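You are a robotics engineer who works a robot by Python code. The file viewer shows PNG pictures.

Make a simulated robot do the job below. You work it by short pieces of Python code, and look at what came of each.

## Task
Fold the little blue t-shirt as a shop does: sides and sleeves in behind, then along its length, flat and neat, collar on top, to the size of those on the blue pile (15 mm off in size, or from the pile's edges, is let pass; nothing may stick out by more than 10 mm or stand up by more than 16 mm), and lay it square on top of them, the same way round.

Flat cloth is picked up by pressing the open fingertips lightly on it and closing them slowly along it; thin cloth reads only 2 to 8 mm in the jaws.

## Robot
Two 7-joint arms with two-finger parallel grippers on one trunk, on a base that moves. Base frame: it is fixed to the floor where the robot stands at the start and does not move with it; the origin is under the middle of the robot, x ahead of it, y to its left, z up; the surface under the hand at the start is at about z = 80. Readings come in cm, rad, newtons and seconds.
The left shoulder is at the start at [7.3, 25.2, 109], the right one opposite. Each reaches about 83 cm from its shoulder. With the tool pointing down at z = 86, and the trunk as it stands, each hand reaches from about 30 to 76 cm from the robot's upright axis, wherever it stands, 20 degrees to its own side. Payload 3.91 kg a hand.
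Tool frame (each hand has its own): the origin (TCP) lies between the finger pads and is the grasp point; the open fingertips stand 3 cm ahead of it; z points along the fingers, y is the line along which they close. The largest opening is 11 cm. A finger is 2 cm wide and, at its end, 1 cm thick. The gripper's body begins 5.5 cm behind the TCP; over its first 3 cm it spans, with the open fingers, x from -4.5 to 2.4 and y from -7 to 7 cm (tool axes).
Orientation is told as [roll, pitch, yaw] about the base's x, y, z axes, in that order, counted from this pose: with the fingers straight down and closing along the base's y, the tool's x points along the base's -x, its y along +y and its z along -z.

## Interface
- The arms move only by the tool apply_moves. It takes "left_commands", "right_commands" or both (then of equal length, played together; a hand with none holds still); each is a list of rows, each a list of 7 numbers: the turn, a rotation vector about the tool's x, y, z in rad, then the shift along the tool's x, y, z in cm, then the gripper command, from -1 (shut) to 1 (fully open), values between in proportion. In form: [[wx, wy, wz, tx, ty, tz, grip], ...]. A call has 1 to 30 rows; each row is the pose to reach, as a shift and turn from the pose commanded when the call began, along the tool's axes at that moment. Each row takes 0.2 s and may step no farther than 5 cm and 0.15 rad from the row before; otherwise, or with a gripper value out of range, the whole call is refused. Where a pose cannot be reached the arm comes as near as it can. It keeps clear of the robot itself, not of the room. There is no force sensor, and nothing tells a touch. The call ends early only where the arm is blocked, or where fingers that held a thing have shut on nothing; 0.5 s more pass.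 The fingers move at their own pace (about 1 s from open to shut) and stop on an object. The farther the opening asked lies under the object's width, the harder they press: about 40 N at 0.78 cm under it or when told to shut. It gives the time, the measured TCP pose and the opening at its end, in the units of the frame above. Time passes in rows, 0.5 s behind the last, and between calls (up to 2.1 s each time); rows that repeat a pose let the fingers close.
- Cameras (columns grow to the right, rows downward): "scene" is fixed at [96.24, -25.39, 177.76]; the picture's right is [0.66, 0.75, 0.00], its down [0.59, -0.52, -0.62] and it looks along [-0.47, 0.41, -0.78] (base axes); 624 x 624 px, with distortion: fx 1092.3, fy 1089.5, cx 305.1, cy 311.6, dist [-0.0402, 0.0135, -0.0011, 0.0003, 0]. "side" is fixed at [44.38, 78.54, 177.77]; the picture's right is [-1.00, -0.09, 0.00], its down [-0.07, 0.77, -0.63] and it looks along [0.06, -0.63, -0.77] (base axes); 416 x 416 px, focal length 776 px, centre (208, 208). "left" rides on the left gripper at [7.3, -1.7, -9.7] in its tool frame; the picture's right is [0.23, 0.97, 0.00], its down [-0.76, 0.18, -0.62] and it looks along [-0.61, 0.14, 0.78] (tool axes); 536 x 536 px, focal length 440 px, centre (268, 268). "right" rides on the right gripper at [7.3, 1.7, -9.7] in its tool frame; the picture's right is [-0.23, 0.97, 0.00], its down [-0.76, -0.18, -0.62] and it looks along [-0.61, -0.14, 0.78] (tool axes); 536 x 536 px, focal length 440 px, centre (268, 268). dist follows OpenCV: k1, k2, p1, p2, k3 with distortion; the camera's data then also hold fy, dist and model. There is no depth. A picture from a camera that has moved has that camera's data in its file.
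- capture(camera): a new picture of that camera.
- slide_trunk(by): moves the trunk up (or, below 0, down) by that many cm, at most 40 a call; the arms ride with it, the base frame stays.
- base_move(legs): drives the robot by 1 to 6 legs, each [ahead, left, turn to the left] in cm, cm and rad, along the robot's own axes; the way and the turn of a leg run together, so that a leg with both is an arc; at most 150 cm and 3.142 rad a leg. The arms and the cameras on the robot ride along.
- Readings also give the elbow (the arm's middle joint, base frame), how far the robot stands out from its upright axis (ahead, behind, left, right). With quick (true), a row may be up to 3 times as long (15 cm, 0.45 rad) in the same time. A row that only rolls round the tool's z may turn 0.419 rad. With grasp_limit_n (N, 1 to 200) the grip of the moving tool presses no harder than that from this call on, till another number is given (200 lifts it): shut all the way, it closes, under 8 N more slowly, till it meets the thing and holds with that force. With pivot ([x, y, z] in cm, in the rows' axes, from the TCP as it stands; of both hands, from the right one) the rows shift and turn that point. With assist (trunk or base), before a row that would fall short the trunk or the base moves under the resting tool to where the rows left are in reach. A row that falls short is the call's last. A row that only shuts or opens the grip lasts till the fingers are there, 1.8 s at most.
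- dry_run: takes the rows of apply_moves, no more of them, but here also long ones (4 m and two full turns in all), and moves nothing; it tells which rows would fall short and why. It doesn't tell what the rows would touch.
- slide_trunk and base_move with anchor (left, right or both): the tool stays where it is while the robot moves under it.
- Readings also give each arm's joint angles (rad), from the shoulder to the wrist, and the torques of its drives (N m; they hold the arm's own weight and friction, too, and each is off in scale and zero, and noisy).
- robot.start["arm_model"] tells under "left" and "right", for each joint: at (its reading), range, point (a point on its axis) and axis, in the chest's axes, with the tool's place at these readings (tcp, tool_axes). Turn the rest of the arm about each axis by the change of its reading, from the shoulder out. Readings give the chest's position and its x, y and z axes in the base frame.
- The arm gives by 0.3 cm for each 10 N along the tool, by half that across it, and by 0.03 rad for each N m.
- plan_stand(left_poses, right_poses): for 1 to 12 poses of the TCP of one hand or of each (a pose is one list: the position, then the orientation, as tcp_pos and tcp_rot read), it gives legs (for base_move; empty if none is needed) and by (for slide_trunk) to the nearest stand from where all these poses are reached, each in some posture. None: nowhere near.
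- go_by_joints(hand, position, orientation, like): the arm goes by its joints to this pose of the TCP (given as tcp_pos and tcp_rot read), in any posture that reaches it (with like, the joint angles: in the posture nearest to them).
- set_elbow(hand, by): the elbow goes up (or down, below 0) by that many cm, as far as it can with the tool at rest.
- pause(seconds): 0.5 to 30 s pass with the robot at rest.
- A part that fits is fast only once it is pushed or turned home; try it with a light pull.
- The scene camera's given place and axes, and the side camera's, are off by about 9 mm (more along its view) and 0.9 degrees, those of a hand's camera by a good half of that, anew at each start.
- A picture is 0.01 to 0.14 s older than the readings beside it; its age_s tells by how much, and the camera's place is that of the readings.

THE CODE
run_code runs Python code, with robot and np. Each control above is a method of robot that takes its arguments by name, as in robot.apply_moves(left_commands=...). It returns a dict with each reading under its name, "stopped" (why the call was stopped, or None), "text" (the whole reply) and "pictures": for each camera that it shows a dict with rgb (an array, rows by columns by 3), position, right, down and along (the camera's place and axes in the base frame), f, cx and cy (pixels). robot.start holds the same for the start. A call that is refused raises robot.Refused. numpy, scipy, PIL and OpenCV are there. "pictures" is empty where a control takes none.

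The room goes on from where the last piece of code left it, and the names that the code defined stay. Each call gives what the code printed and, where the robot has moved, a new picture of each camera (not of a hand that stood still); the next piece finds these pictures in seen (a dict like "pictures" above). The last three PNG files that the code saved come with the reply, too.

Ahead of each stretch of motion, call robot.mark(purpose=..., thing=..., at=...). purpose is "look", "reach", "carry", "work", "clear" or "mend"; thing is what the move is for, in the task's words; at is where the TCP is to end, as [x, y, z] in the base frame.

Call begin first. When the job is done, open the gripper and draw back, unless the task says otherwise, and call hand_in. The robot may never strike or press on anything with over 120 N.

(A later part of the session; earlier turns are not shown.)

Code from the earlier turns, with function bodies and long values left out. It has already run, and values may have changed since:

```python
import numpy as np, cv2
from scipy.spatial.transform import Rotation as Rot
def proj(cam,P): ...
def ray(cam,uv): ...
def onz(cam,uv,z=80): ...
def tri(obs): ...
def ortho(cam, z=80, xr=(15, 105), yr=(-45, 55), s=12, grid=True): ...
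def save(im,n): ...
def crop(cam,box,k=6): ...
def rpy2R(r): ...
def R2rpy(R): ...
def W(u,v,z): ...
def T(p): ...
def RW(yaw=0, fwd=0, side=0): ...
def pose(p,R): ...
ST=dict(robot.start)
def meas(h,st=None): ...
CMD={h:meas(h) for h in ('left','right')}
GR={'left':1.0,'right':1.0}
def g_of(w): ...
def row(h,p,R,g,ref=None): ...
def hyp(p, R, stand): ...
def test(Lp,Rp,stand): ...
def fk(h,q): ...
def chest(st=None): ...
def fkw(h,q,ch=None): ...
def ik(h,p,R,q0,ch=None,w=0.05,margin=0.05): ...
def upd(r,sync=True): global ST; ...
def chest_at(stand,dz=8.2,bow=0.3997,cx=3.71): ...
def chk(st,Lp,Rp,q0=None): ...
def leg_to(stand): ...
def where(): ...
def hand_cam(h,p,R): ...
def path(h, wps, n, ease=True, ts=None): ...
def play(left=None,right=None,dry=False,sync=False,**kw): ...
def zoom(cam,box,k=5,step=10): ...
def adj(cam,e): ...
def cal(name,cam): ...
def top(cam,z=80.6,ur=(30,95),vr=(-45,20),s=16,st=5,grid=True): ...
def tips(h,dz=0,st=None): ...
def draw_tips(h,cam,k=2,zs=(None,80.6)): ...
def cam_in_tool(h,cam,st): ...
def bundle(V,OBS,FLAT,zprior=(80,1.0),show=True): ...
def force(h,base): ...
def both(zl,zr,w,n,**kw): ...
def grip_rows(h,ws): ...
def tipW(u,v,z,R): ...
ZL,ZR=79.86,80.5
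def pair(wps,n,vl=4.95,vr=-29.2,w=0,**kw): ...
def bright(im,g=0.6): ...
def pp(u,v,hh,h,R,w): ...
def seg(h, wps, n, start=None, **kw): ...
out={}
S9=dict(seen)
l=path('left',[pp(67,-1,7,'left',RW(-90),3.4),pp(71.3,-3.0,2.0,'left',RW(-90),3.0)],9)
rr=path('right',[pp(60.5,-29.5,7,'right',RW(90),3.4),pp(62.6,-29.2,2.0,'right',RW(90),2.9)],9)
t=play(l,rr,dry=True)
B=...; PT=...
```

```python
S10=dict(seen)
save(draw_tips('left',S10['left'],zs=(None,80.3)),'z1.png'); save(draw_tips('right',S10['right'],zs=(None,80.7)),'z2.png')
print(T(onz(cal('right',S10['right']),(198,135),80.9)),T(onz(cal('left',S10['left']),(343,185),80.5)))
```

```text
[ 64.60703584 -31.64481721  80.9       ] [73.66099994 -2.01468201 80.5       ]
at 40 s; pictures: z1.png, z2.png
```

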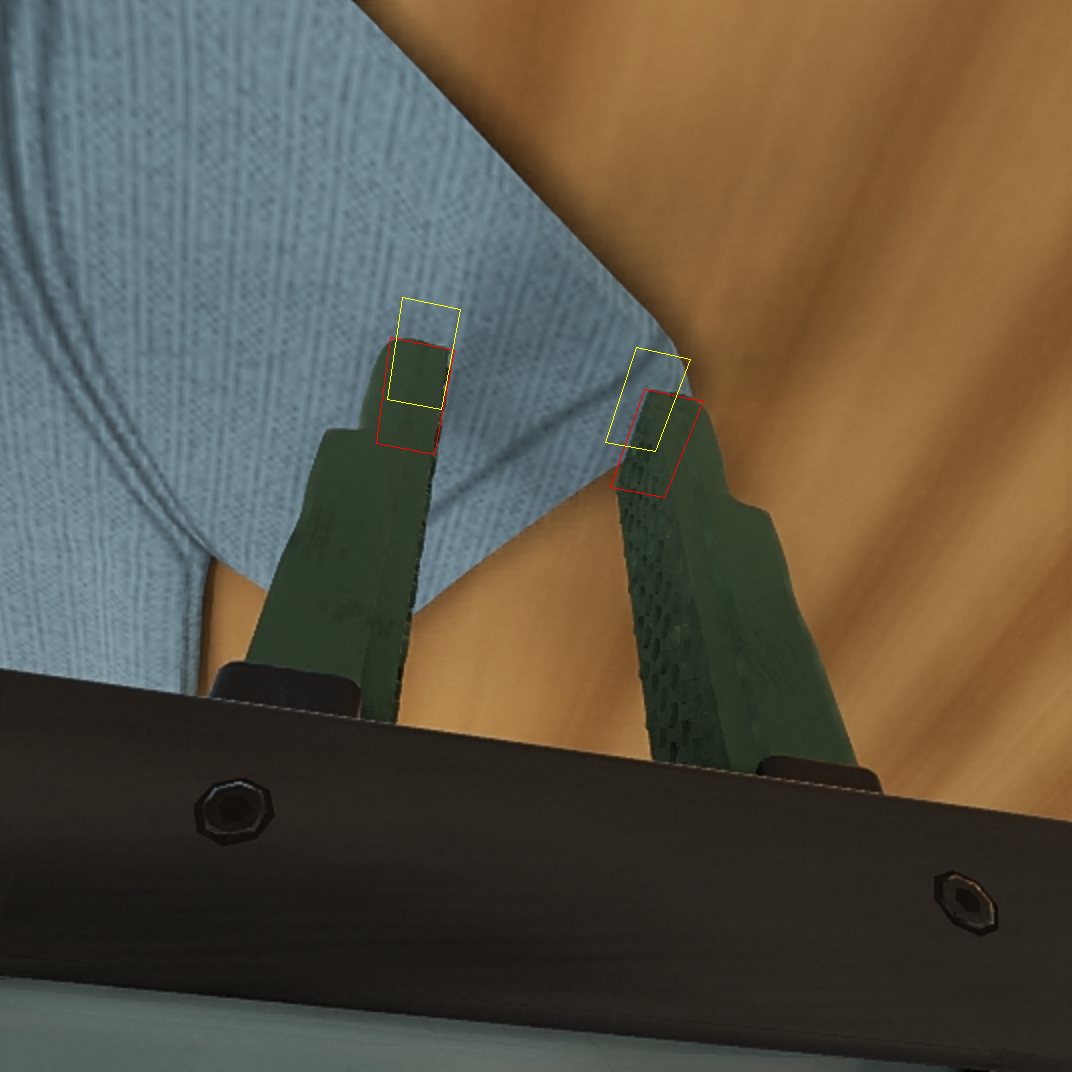

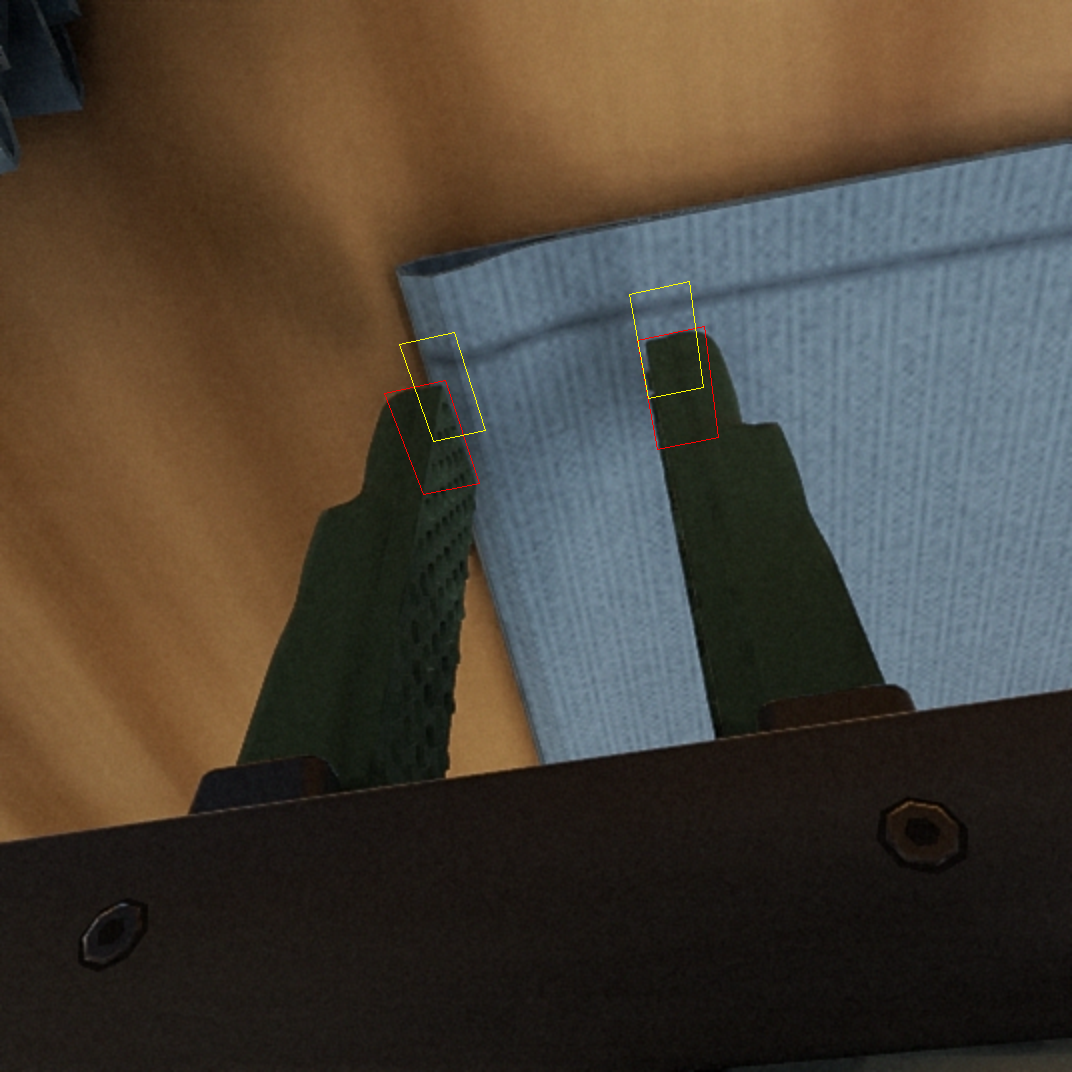

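```python
l=path('left',[pp(71.25,-3.0,-0.2,'left',RW(-90),3.0)],4)
rr=path('right',[pp(62.55,-29.8,-0.2,'right',RW(90),2.9)],4)
r=play(l,rr); where()
fs=[force(h,B) for h in('left','right')]; print(fs)
def close_rows(h,shift,w0,n=7):
    p,R=CMD[h]; out=[]
    for i in range(1,n+1):
        w=w0*(1-i/n); out.append((p+np.asarray(shift)*min(1,i/n*w0/(w0-0.3)),R,g_of(w)))
    return out+[out[-1]]
if all(2.5<f[1]<14 for f in fs):
    r=play(close_rows('left',W(-1.35,0,0),3.0),close_rows('right',W(-1.3,0,0),2.9)); where()
```

```text
stand [  8.7 -10.3] 0.0
left [71.27 -2.93 82.88] cmd [71.25 -3.   82.66] z-axis [-0.  0. -1.] w 2.83 q [1.686, 0.058, -1.527, 0.733, 1.358, -1.386, -0.885] tq [24.68, -0.17, 2.4, 2.39, 0.08, 0.08, -0.04]
right [ 62.53 -29.93  83.48] cmd [ 62.55 -29.8   83.3 ] z-axis [ 0. -0. -1.] w 2.83 q [1.738, 0.604, -1.679, 1.501, 1.393, -1.323, -0.639] tq [16.3, 0.28, 4.41, 2.71, 0.15, -0.51, -0.08]
[(array([0.5, 0.8, 9. ]), np.float64(8.9)), (array([ 0.3, -0.5,  3.9]), np.float64(3.9))]
stand [  8.7 -10.3] 0.0
left [69.95 -2.99 82.89] cmd [69.9  -3.   82.66] z-axis [ 0.01  0.   -1.  ] w 0.17 q [1.677, 0.117, -1.531, 0.873, 1.339, -1.389, -0.799] tq [23.56, -0.67, 2.98, 2.07, 0.19, -0.31, 0.01]
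right [ 61.29 -29.91  83.53] cmd [ 61.25 -29.8   83.3 ] z-axis [ 0.   -0.01 -1.  ] w 0.24 q [1.737, 0.627, -1.682, 1.564, 1.372, -1.326, -0.597] tq [15.61, 0.62, 4.13, 3.08, 0.38, -0.54, -0.1]
at 44 s; pictures: scene, right, left, side
```

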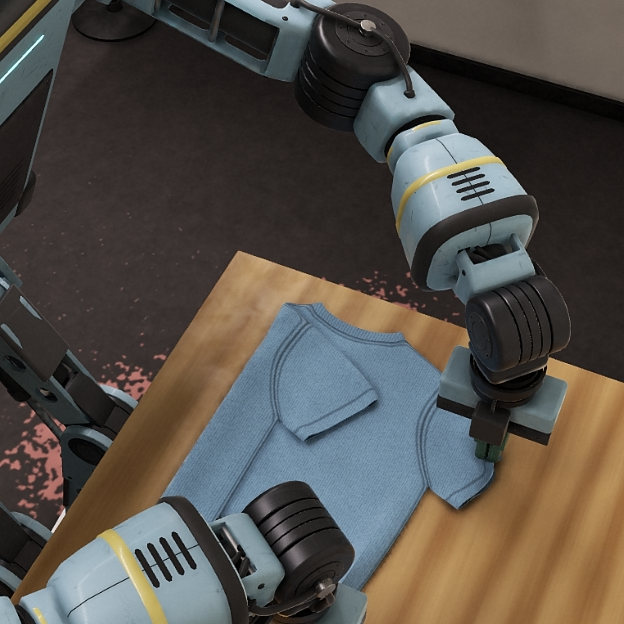

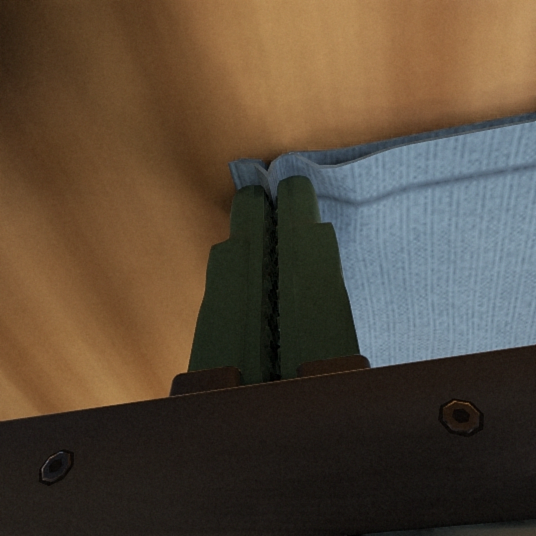

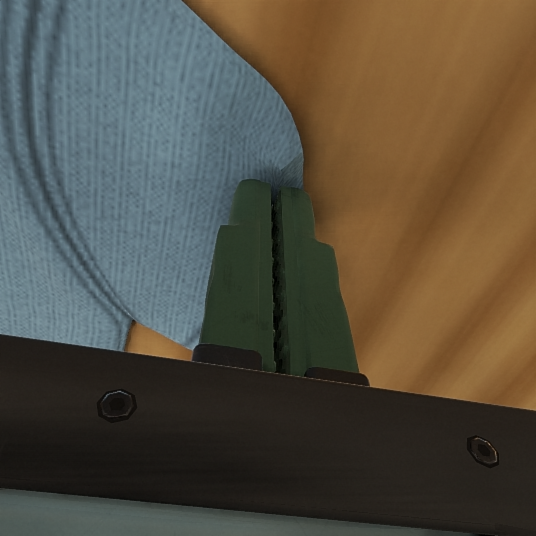

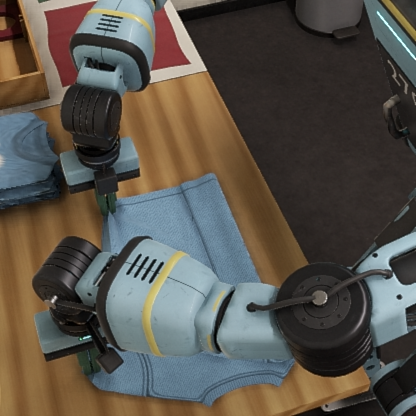

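```python
S11=dict(seen)
save(top(cal('scene',S11['scene']),80.7,(35,80),(-36,14),24,1),'o1.png')
save(top(cal('side',S11['side']),80.7,(35,80),(-36,14),24,1),'o2.png')
save(np.hstack([bright(crop(S11['right'],(210,110,380,230),5)),bright(crop(S11['left'],(220,110,340,230),5))]),'z1.png')
```

```text
at 44 s; pictures: o1.png, o2.png, z1.png
```

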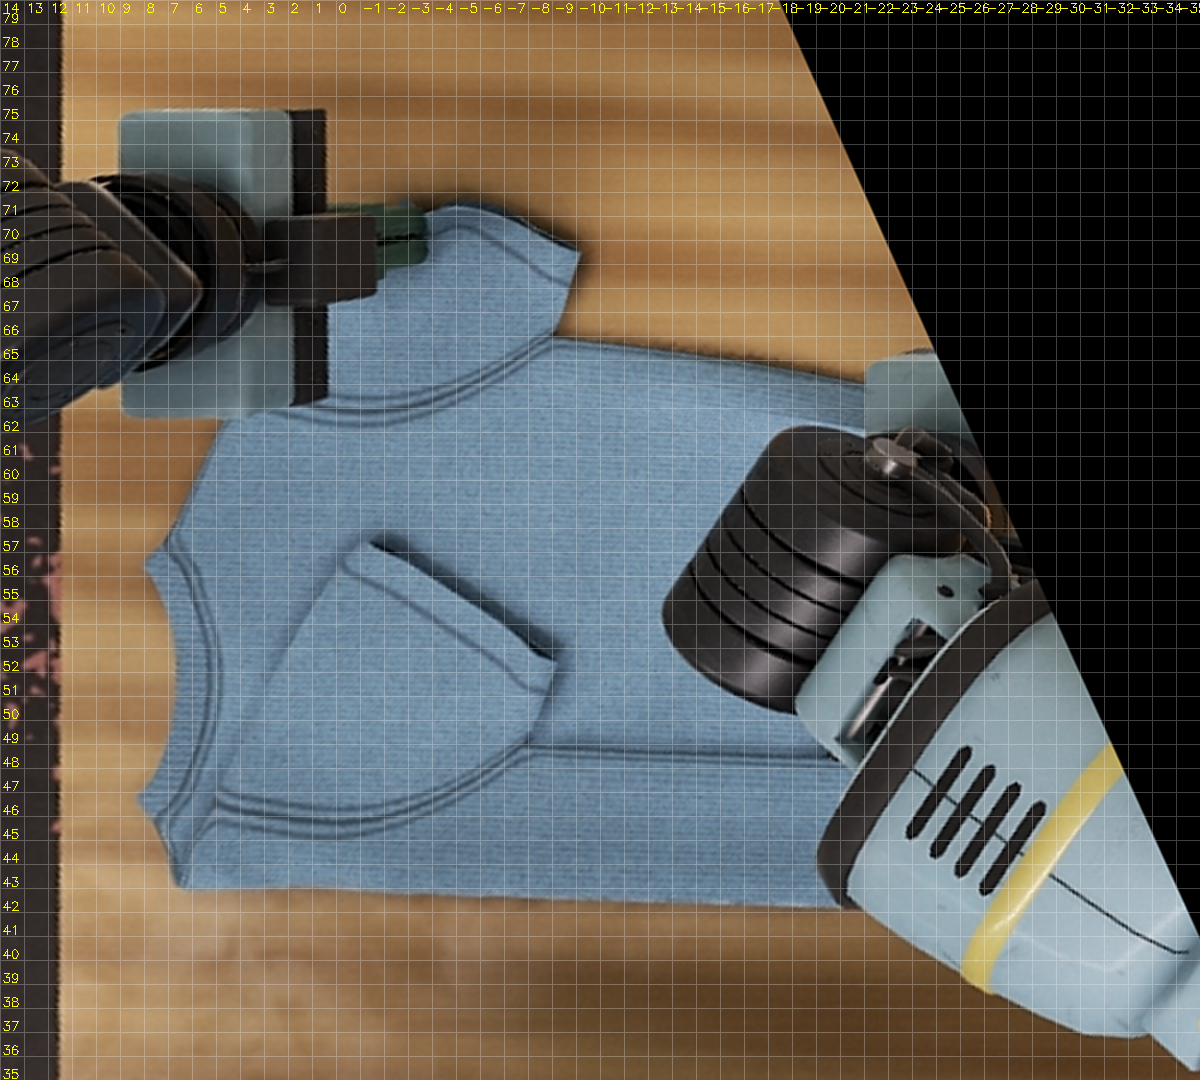

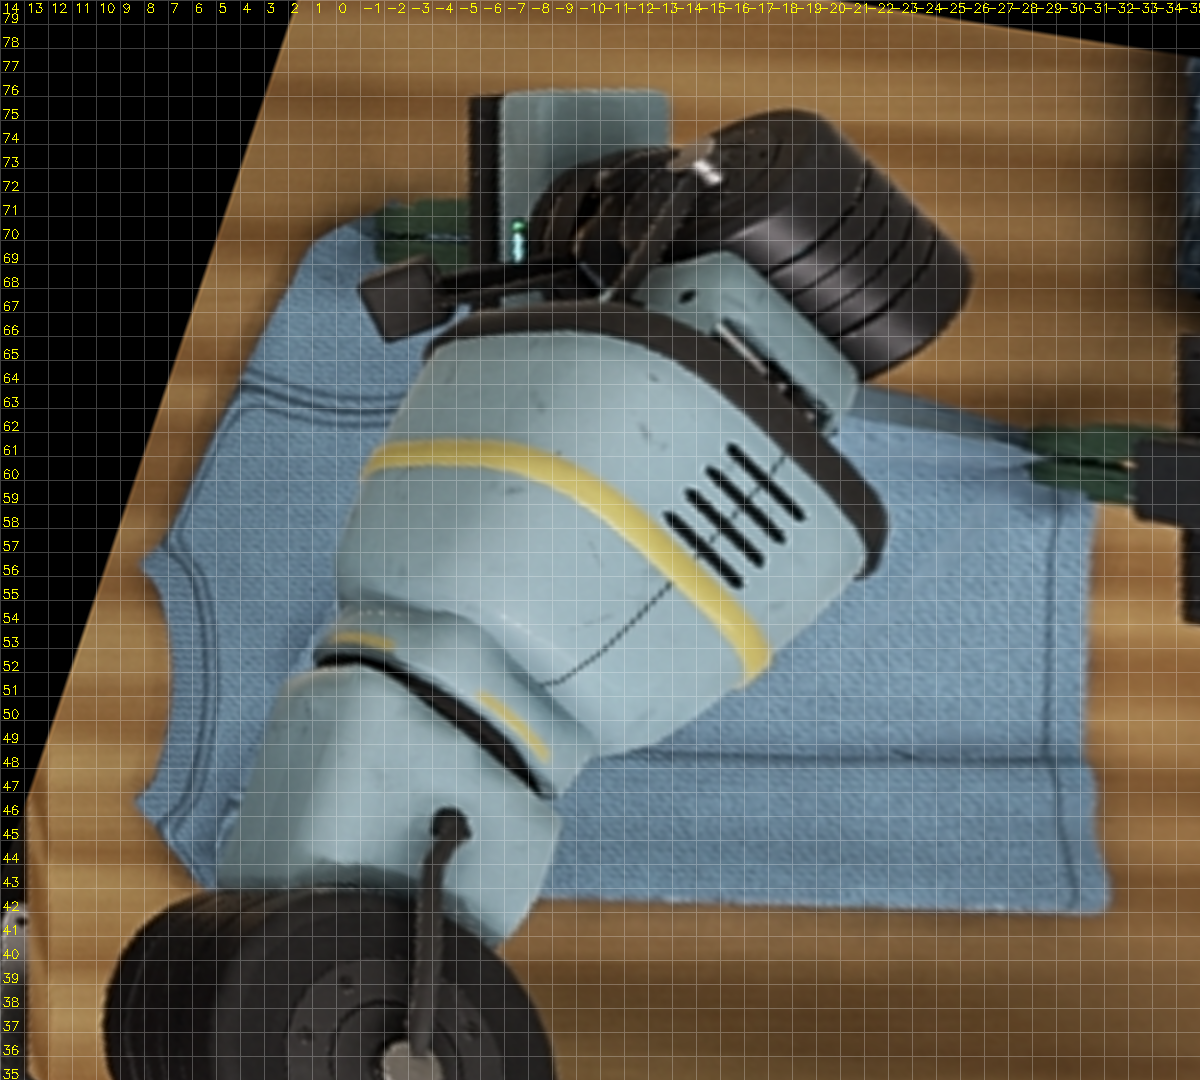

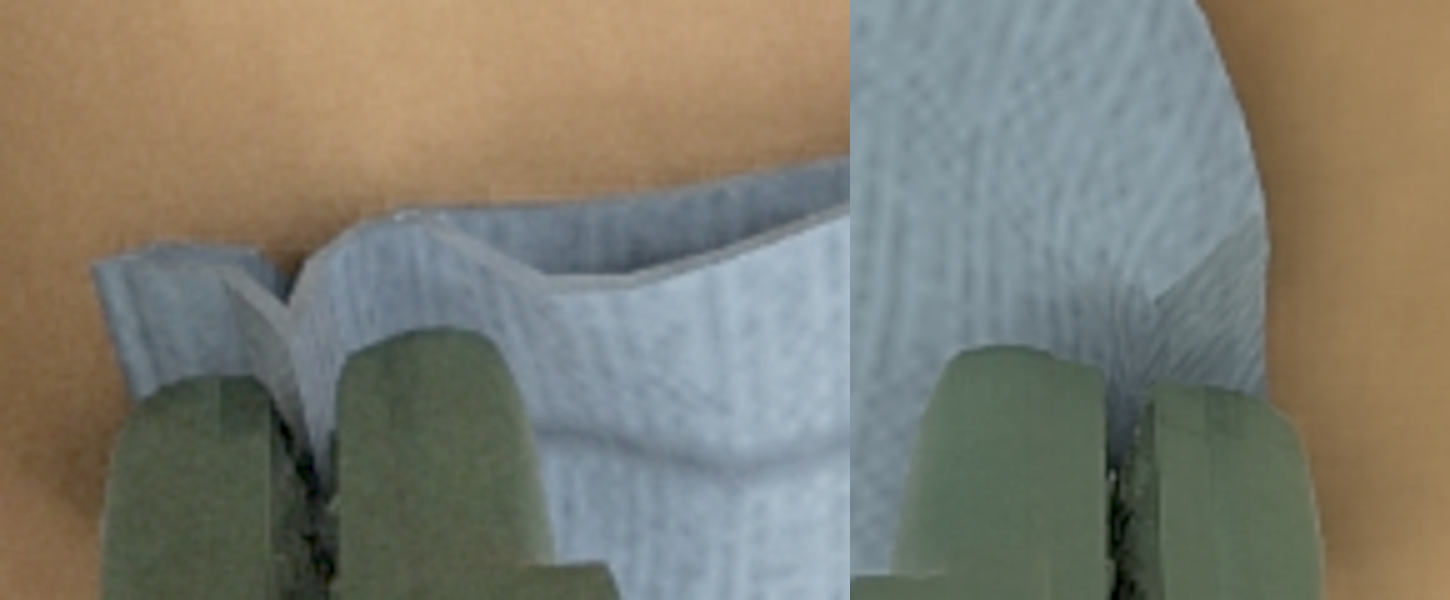

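```python
ts=[.17,.36,.56,.8,1.0]
tl=[0,3,14,25,30]
LW=[(68.3,-2.9,3.2),(64.5,-2.8,6.5),(59,-2.7,7.3),(53.5,-2.5,4.8),(50.4,-2.4,2.1)]
RWp=[(60.8,-29.8,1.2),(59.9,-29.8,2.2),(58.6,-29.7,2.5),(57.4,-29.7,2.2),(56.8,-29.65,1.7)]
l=path('left',[pp(*w,'left',RW(-90,t),0) for w,t in zip(LW,tl)],18,ts=ts)
rr=path('right',[pp(*w,'right',RW(90,t),0) for w,t in zip(RWp,tl)],18,ts=ts)
t=play(l,rr,dry=True)
if 'every row' in t:
    robot.mark(purpose='work',thing='blue t-shirt: fold second side and sleeve',at=list(l[-1][0]))
    r=play(l,rr); where()
```

```text
every row is in reach
STOPPED: stopped in row 15 (left hand): the held thing left the tool; the commanded pose is now the measured one
stand [  8.7 -10.3] 0.0
left [51.48 -2.46 86.9 ] cmd [51.48 -2.46 86.9 ] z-axis [ 0.43  0.   -0.9 ] w 0.0 q [1.7, 0.49, -1.738, 2.131, 0.759, -1.517, 0.15] tq [19.73, -0.14, 5.18, 3.24, -0.33, -0.06, 0.01]
right [ 55.92 -29.77  85.35] cmd [ 55.92 -29.77  85.35] z-axis [ 0.44 -0.   -0.9 ] w 0.24 q [1.709, 0.824, -1.759, 2.105, 0.75, -1.269, -0.113] tq [13.27, 0.4, 5.11, 3.43, -0.19, -0.45, -0.16]
at 48 s; pictures: scene, right, left, side
```

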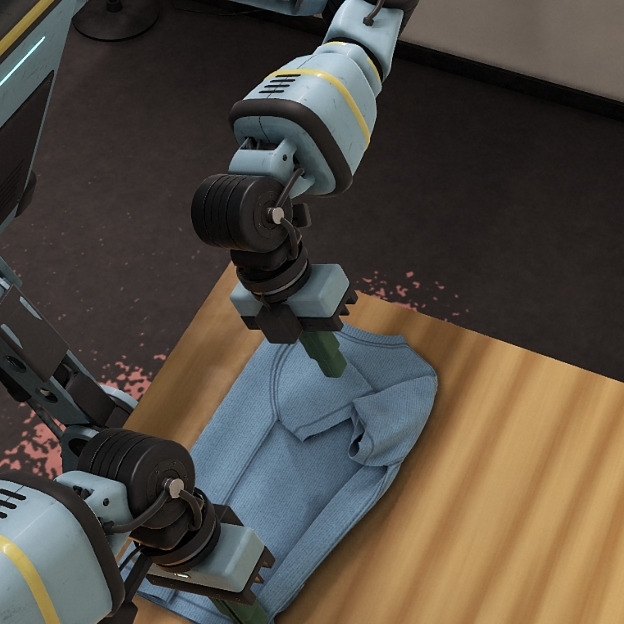

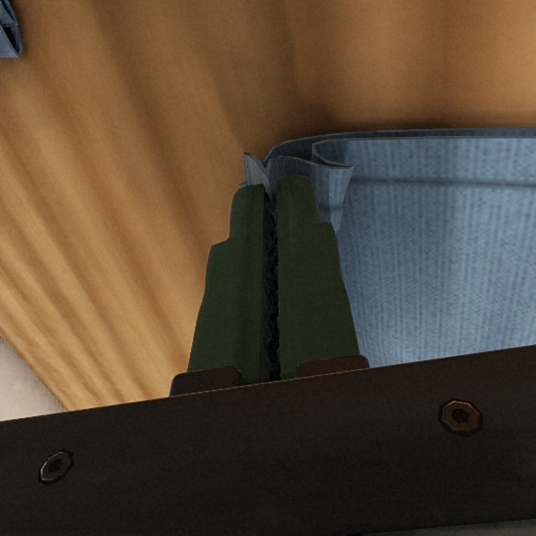

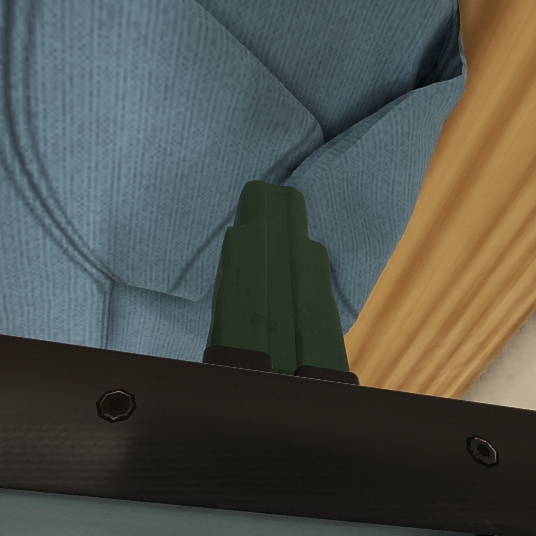

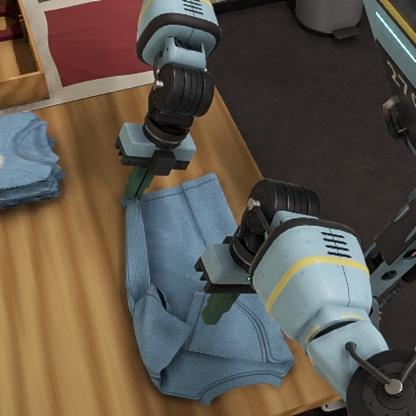

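```python
S12=dict(seen)
save(zoom(S12['scene'],(230,310,460,600),4),'z1.png')
save(np.hstack([zoom(S12['side'],(105,180,235,410),5),bright(cv2.resize(crop(S12['right'],(220,110,390,280),4),(700,700))).copy() if False else np.vstack([bright(crop(S12['right'],(220,110,360,250),5)),np.zeros((450,700,3),np.uint8)])]),'z2.png')
save(top(cal('scene',S12['scene']),81.0,(35,72),(-36,14),24,1),'o1.png')
```

```text
at 48 s; pictures: z1.png, z2.png, o1.png
```

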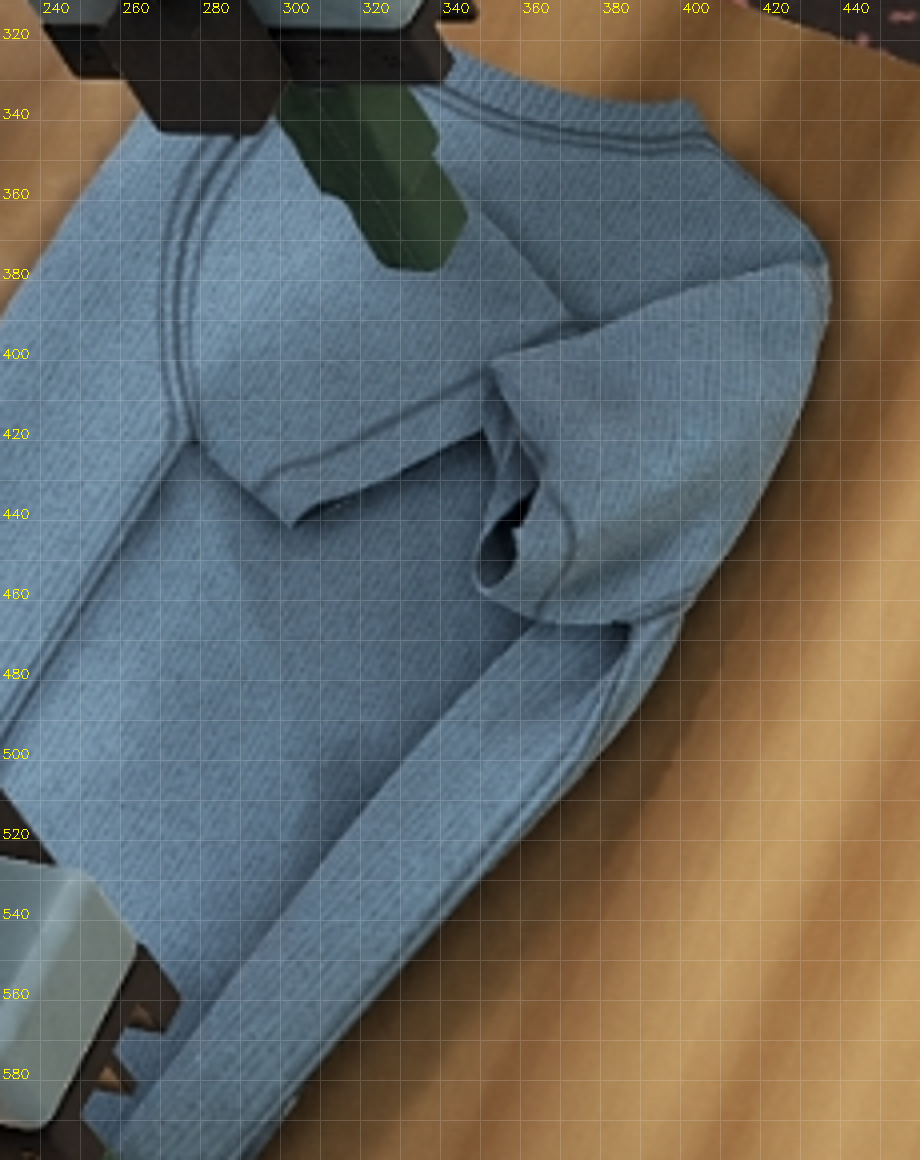

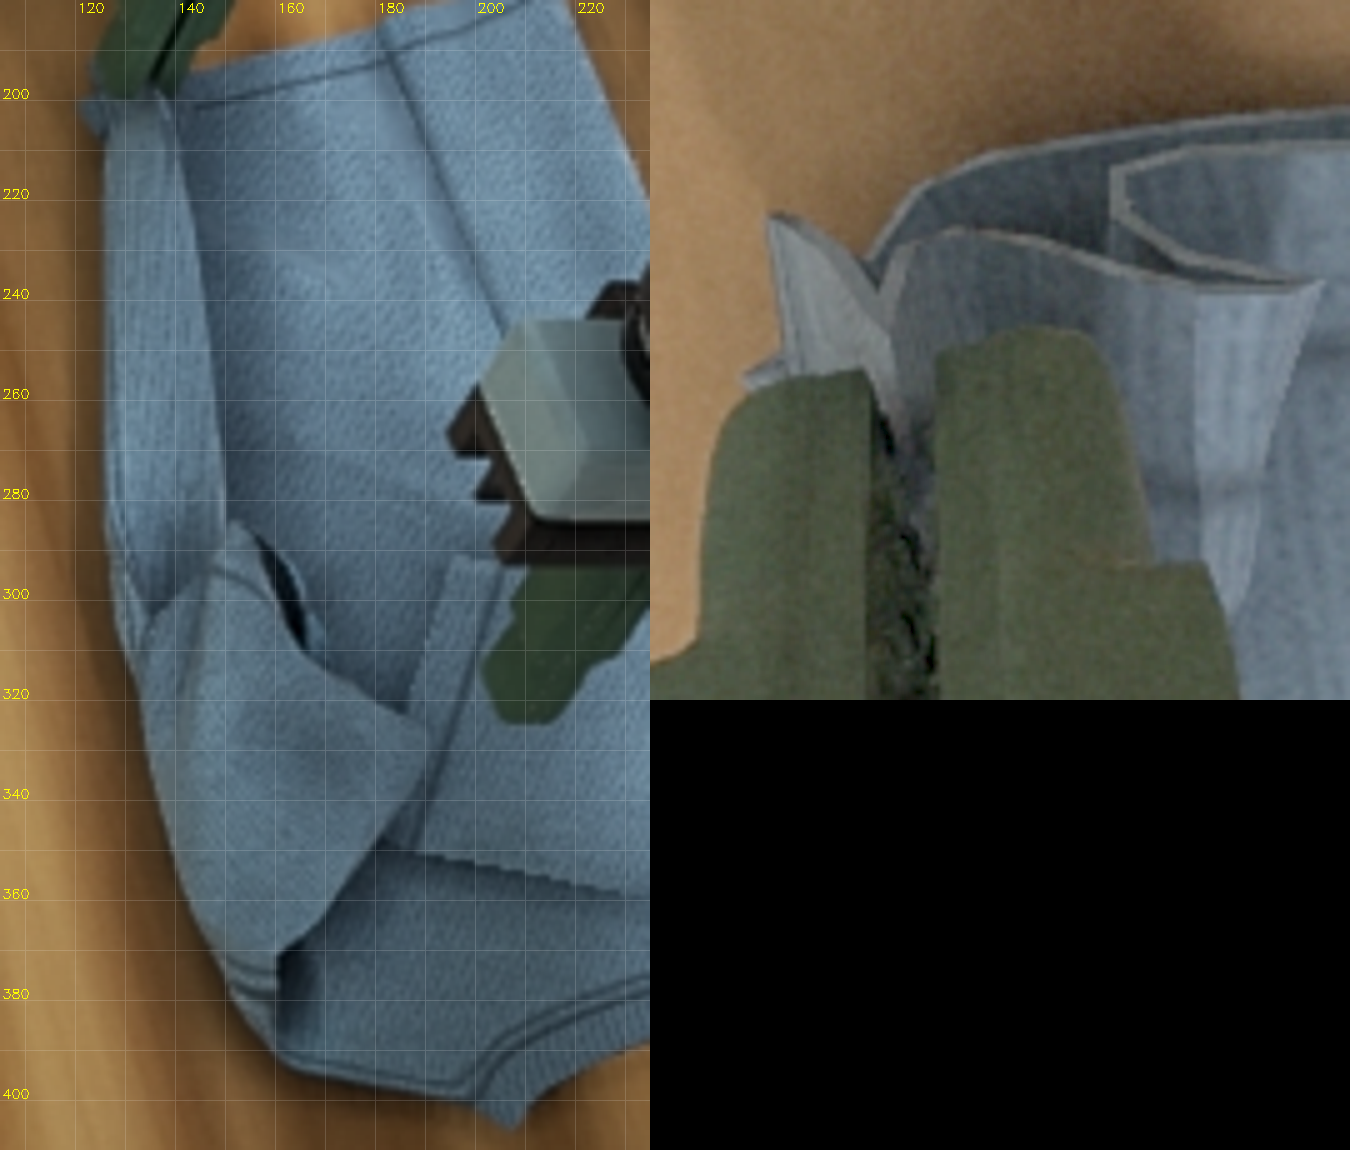

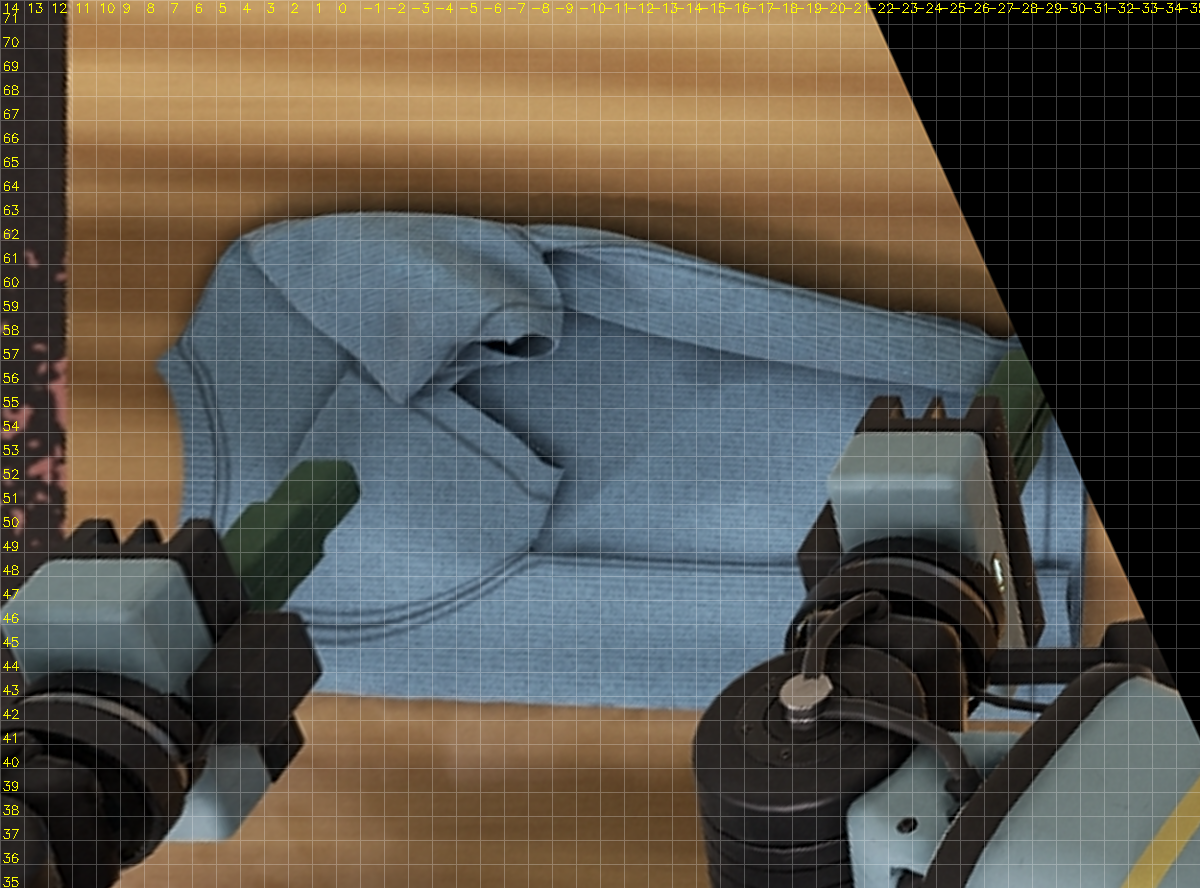

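```python
cs,cd,cl,cr=[cal(k,S12[k]) for k in('scene','side','left','right')]
for nm,o in [('A',[(cs,(353,400)),(cd,(191,330))]),('B',[(cs,(350,457)),(cd,(152,284))]),('armpit',[(cs,(388,466)),(cd,(134,304))]),('shoulder',[(cs,(432,376)),(cd,(160,372)),(cl,(465,78))]),
   ('cuff mid',[(cs,(364,430)),(cd,(167,311))]),('collar',[(cs,(403,335)),(cd,(208,405))]),('sleeve1 B',[(cs,(303,441)),(cd,(196,291)),(cl,(195,301))])]:
    P,e=tri(o); print(nm,T(P).round(1),np.round(e,2),proj(cl,P).round(0))
def onv(cam,uv,v):
    d=T(ray(cam,uv)); o=T(cam['position']); return o+d*(v-o[1])/d[1]
for nm,pts in (('outer',[(880,260),(915,185),(990,155),(1350,110)]),('inner',[(880,290),(950,232),(1100,268),(1310,288),(1190,255),(1115,205),(1120,170),(1190,150),(1350,145)]),('tail',[(775,215)])):
    print(nm,[onv(cr,(220+(x-650)/5,110+y/5),-31.5)[[0,2]].round(1).tolist() for x,y in pts])
print(T(meas('right')[0]+3*meas('right')[1][:,2]))
```

```text
A [55.4 -3.2 82. ] [0.03 0.03] [298. 194.]
B [ 58.5 -11.1  84.3] [0.3 0.3] [331. 348.]
armpit [61.9 -9.6 82.8] [0.15 0.15] [374. 296.]
shoulder [61.6  2.1 82.5] [0.51 0.14 0.43] [477.  74.]
cuff mid [58.  -6.8 82.9] [0.06 0.06] [334. 268.]
collar [56.7  7.8 80.6] [0.07 0.07] [ 419. -172.]
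sleeve1 B [52.4 -9.6 81.1] [0.16 0.25 0.26] [200. 304.]
outer [[57.2, 82.8], [57.4, 81.9], [57.1, 81.4], [54.9, 81.0]]
inner [[57.0, 83.2], [56.9, 82.5], [55.7, 82.9], [54.4, 83.1], [55.2, 82.8], [55.9, 82.2], [56.1, 81.7], [55.7, 81.4], [54.8, 81.4]]
tail [[58.2, 82.2]]
[ 57.2352984  -29.78404126  82.65396593]
at 48 s; pictures: none, as the robot has not moved
```

```python
def AZ(a,R): return Rot.from_euler('z',a,degrees=True).as_matrix()@R
Rg=AZ(15,RW(-90,43))
l=path('left',[pp(54.8,-8.3,4.6,'left',Rg,4.0)],7)
t=play(left=l,dry=True)
if 'every row' in t:
    robot.mark(purpose='mend',thing='blue t-shirt, slipped sleeve',at=list(l[-1][0]))
    r=play(left=l); where()
```

```text
every row is in reach
stand [  8.7 -10.3] 0.0
left [52.78 -8.88 86.64] cmd [52.82 -8.83 86.65] z-axis [ 0.66  0.17 -0.73] w 3.99 q [1.627, 0.176, -1.789, 1.943, 0.492, -1.817, 0.48] tq [20.21, -0.49, 5.23, 4.64, -0.45, -0.38, 0.0]
right [ 55.91 -29.77  85.33] cmd [ 55.92 -29.77  85.35] z-axis [ 0.44 -0.   -0.9 ] w 0.24 q [1.709, 0.824, -1.759, 2.105, 0.752, -1.269, -0.113] tq [14.13, 1.27, 4.86, 4.17, -0.3, -0.42, -0.08]
at 50 s; pictures: scene, left, side
```

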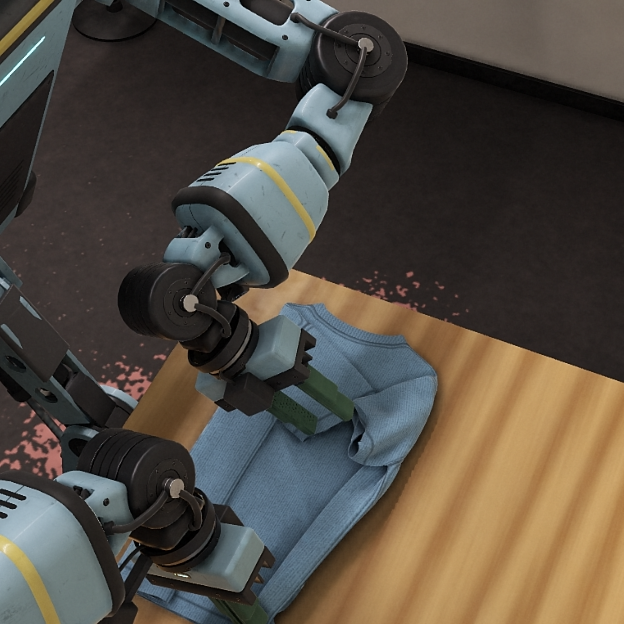

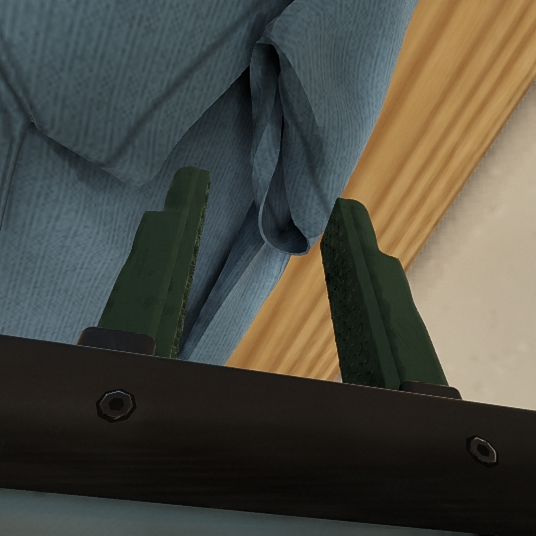

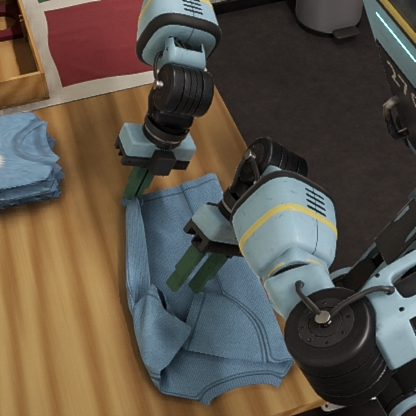

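```python
S13=dict(seen)
cl=cal('left',S13['left'])
im=bright(zoom(S13['left'],(180,0,380,300),4))
save(im,'z1.png')
# epipolar lines of rim points from the left view in the scene and side views
pts={'a':(266,42),'u1':(279,80),'u2':(284,130),'u3':(279,175),'u4':(294,220),'u5':(309,246),'b':(292,254),'l3':(260,220),'l2':(251,170),'l1':(252,90)}
ims=[]
for cam,box in((cs,(330,380,410,480)),(cd,(130,265,210,365))):
    k=9; im=bright(crop(S12['scene' if cam is cs else 'side'],box,k)).copy()
    for n,uv in pts.items():
        Q=[onz(cl,uv,z) for z in (80.5,81,82,83,84,85)]
        q=(proj(cam,np.array(Q))-box[:2])*k
        cv2.polylines(im,[q.astype(np.int32)],False,(255,255,0),1)
        for x in q[1:]: cv2.circle(im,tuple(x.astype(int).tolist()),2,(255,0,0),-1)
        cv2.putText(im,n,tuple(q[0].astype(int).tolist()),0,.5,(255,255,255),1)
    ims.append(im)
save(np.hstack(ims),'z2.png')
for n,uv in pts.items(): print(n,[T(onz(cl,uv,z)).round(1).tolist() for z in (81,82,83,84)])
```

```text
a [[55.4, -3.9, 81.0], [54.3, -3.9, 82.0], [53.2, -3.8, 83.0], [52.1, -3.8, 84.0]]
u1 [[56.7, -4.9, 81.0], [55.5, -4.7, 82.0], [54.3, -4.6, 83.0], [53.1, -4.5, 84.0]]
u2 [[58.3, -6.6, 81.0], [56.9, -6.3, 82.0], [55.6, -6.1, 83.0], [54.3, -5.8, 84.0]]
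u3 [[59.3, -8.6, 81.0], [57.8, -8.1, 82.0], [56.4, -7.7, 83.0], [55.0, -7.3, 84.0]]
u4 [[62.2, -11.0, 81.0], [60.5, -10.3, 82.0], [58.9, -9.7, 83.0], [57.2, -9.0, 84.0]]
u5 [[65.2, -12.9, 81.0], [63.2, -12.0, 82.0], [61.3, -11.2, 83.0], [59.3, -10.4, 84.0]]
b [[63.7, -13.3, 81.0], [61.9, -12.4, 82.0], [60.1, -11.6, 83.0], [58.3, -10.7, 84.0]]
l3 [[59.4, -10.9, 81.0], [58.0, -10.3, 82.0], [56.5, -9.6, 83.0], [55.1, -9.0, 84.0]]
l2 [[57.3, -8.5, 81.0], [56.0, -8.0, 82.0], [54.8, -7.6, 83.0], [53.6, -7.2, 84.0]]
l1 [[55.6, -5.5, 81.0], [54.5, -5.3, 82.0], [53.4, -5.2, 83.0], [52.3, -5.0, 84.0]]
at 50 s; pictures: z1.png, z2.png
```

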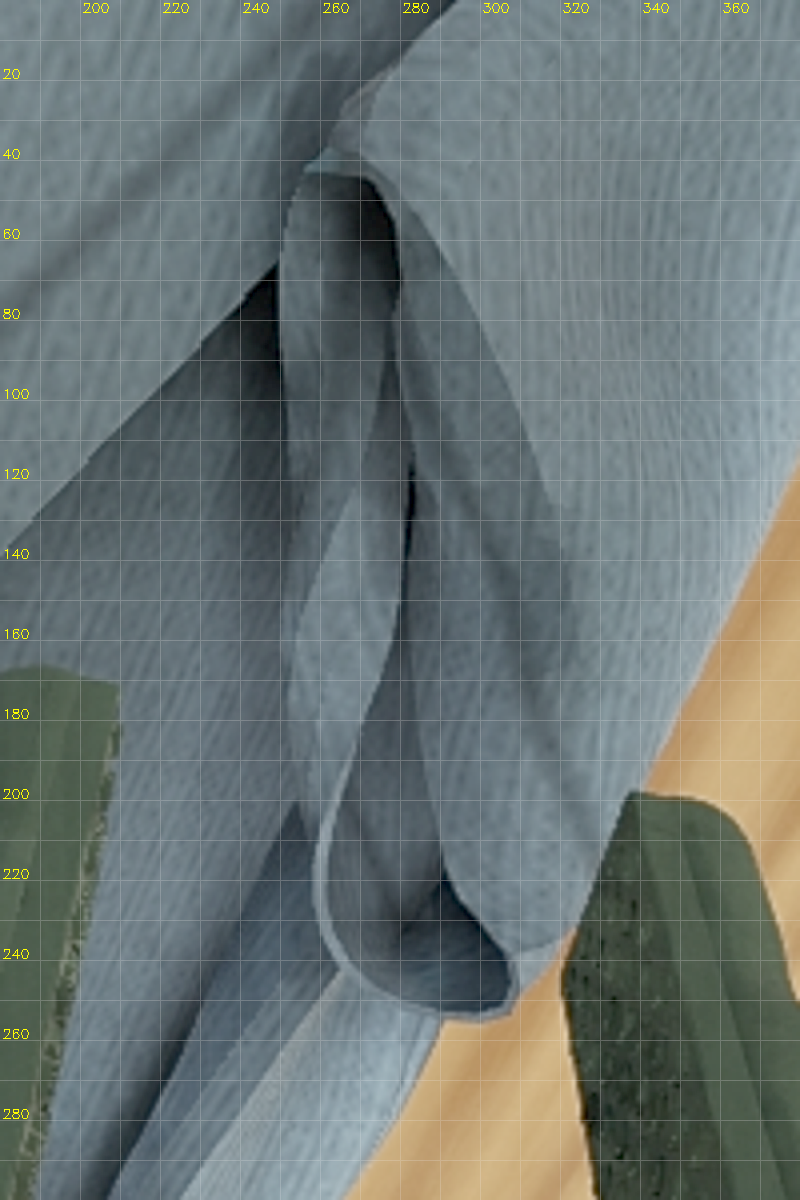

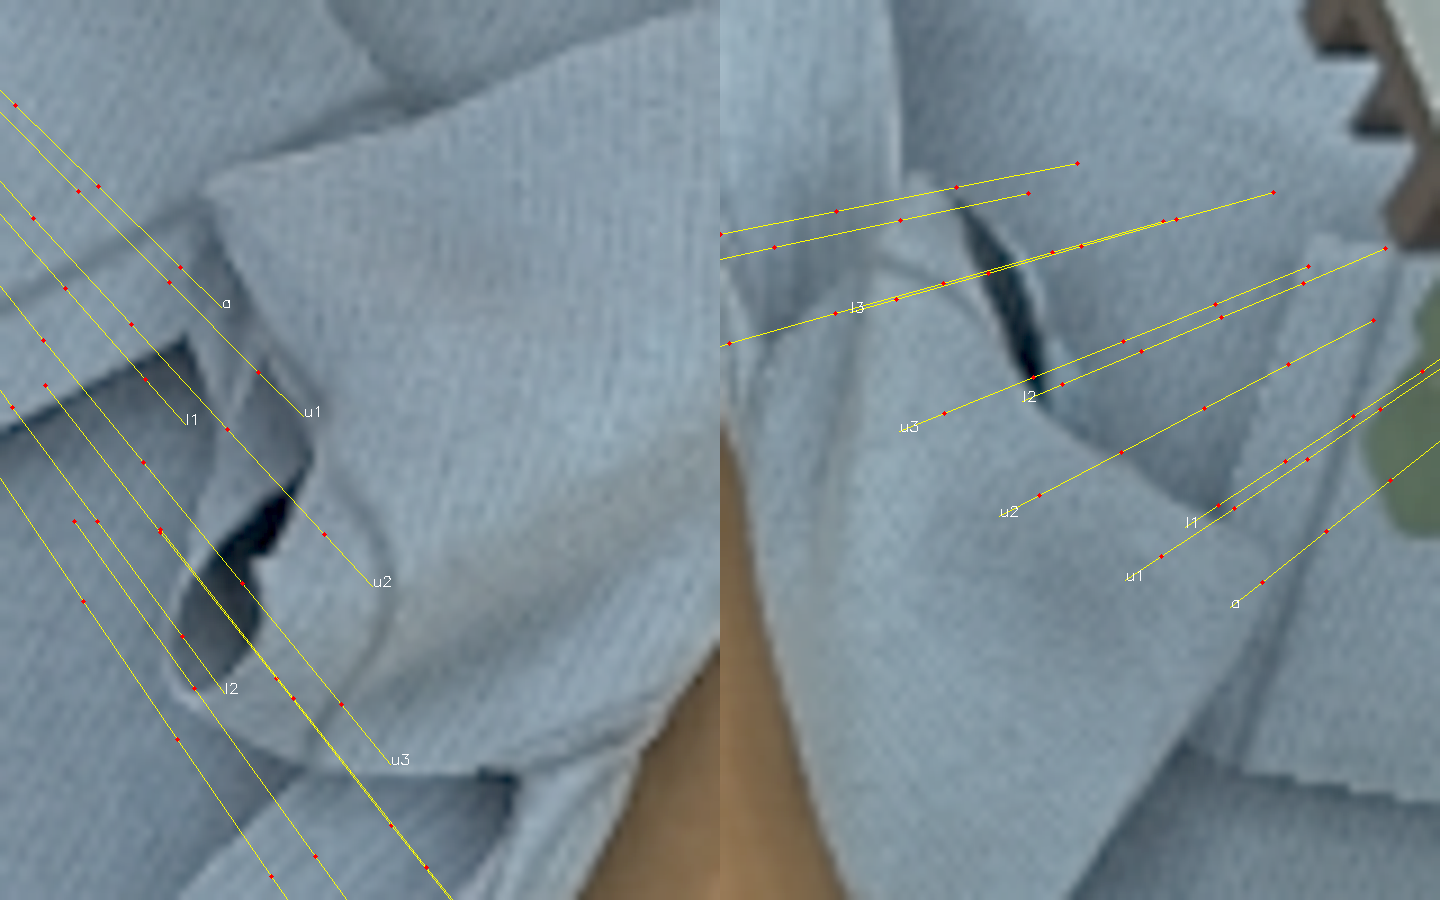

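```python
Rs=RW(-90,35)
a=path('left',[pp(54.2,-6.6,2.2,'left',Rs,0)],5)
b=seg('left',[pp(57,-6,1.6,'left',Rs,0),pp(61,-6,2.4,'left',Rs,0),pp(66,-5.5,2.1,'left',Rs,0),pp(71,-4.5,1.7,'left',RW(-90,30),0),pp(76.5,-3.5,1.8,'left',RW(-90,25),0),pp(77,-3,5,'left',RW(-90,20),0)],20,start=a[-1])
c=[(CMD['right'][0],CMD['right'][1],-1.)]*5
d=path('right',[pp(58.6,-29.75,2.3,'right',RW(90,15),0),pp(60.3,-29.8,1.7,'right',RW(90,4),0),pp(61.25,-29.8,0.5,'right',RW(90,0),0)],13)
d=d+[d[-1]]*7
t=play(a+b,c+d,dry=True)
if 'every row' in t:
    robot.mark(purpose='mend',thing='blue t-shirt, slipped sleeve',at=list(b[-1][0]))
    r=play(a+b,c+d); where()
```

```text
every row is in reach
stand [  8.7 -10.3] 0.0
left [75.93 -2.99 87.74] cmd [75.97 -3.   87.68] z-axis [ 0.34 -0.   -0.94] w 0.0 q [1.785, 0.169, -1.618, 0.997, 1.178, -1.176, -0.654] tq [29.27, -0.62, 4.58, 1.04, -0.09, 0.14, -0.1]
right [ 61.25 -29.78  84.06] cmd [ 61.25 -29.8   84.  ] z-axis [ 0.01  0.   -1.  ] w 0.21 q [1.745, 0.635, -1.67, 1.581, 1.379, -1.337, -0.592] tq [17.48, 0.56, 5.69, 2.59, 0.12, -0.49, -0.08]
at 55 s; pictures: scene, right, left, side
```

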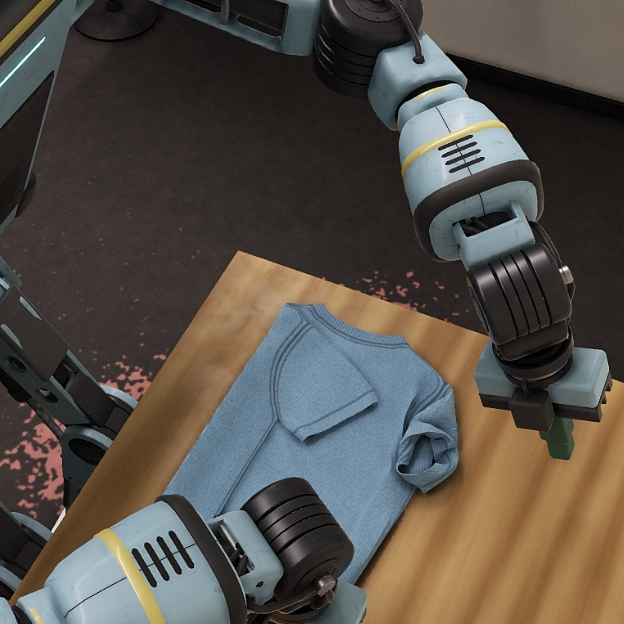

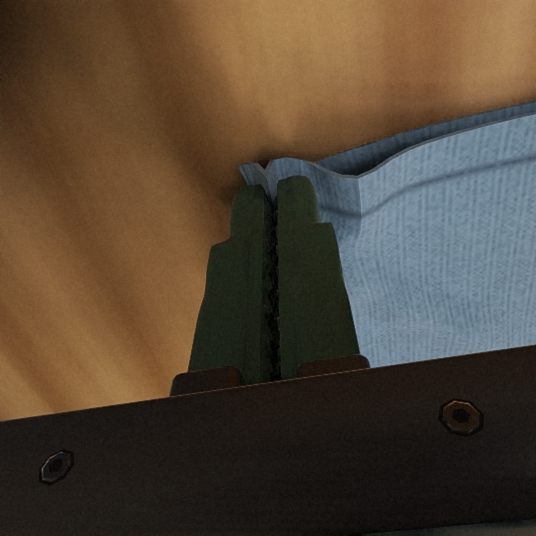

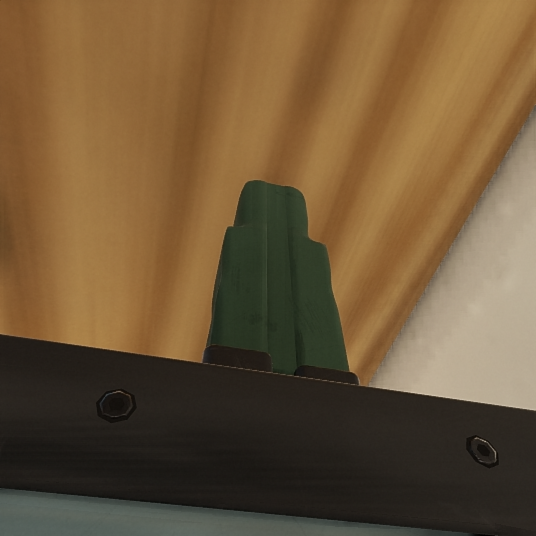

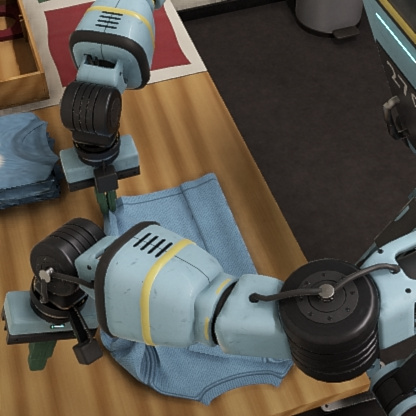

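```python
S14=dict(seen)
save(bright(zoom(S14['scene'],(370,350,480,510),8),.8),'z1.png')
save(top(cal('scene',S14['scene']),81.0,(50,76),(-16,12),40,1),'o1.png')
```

```text
at 55 s; pictures: z1.png, o1.png
```

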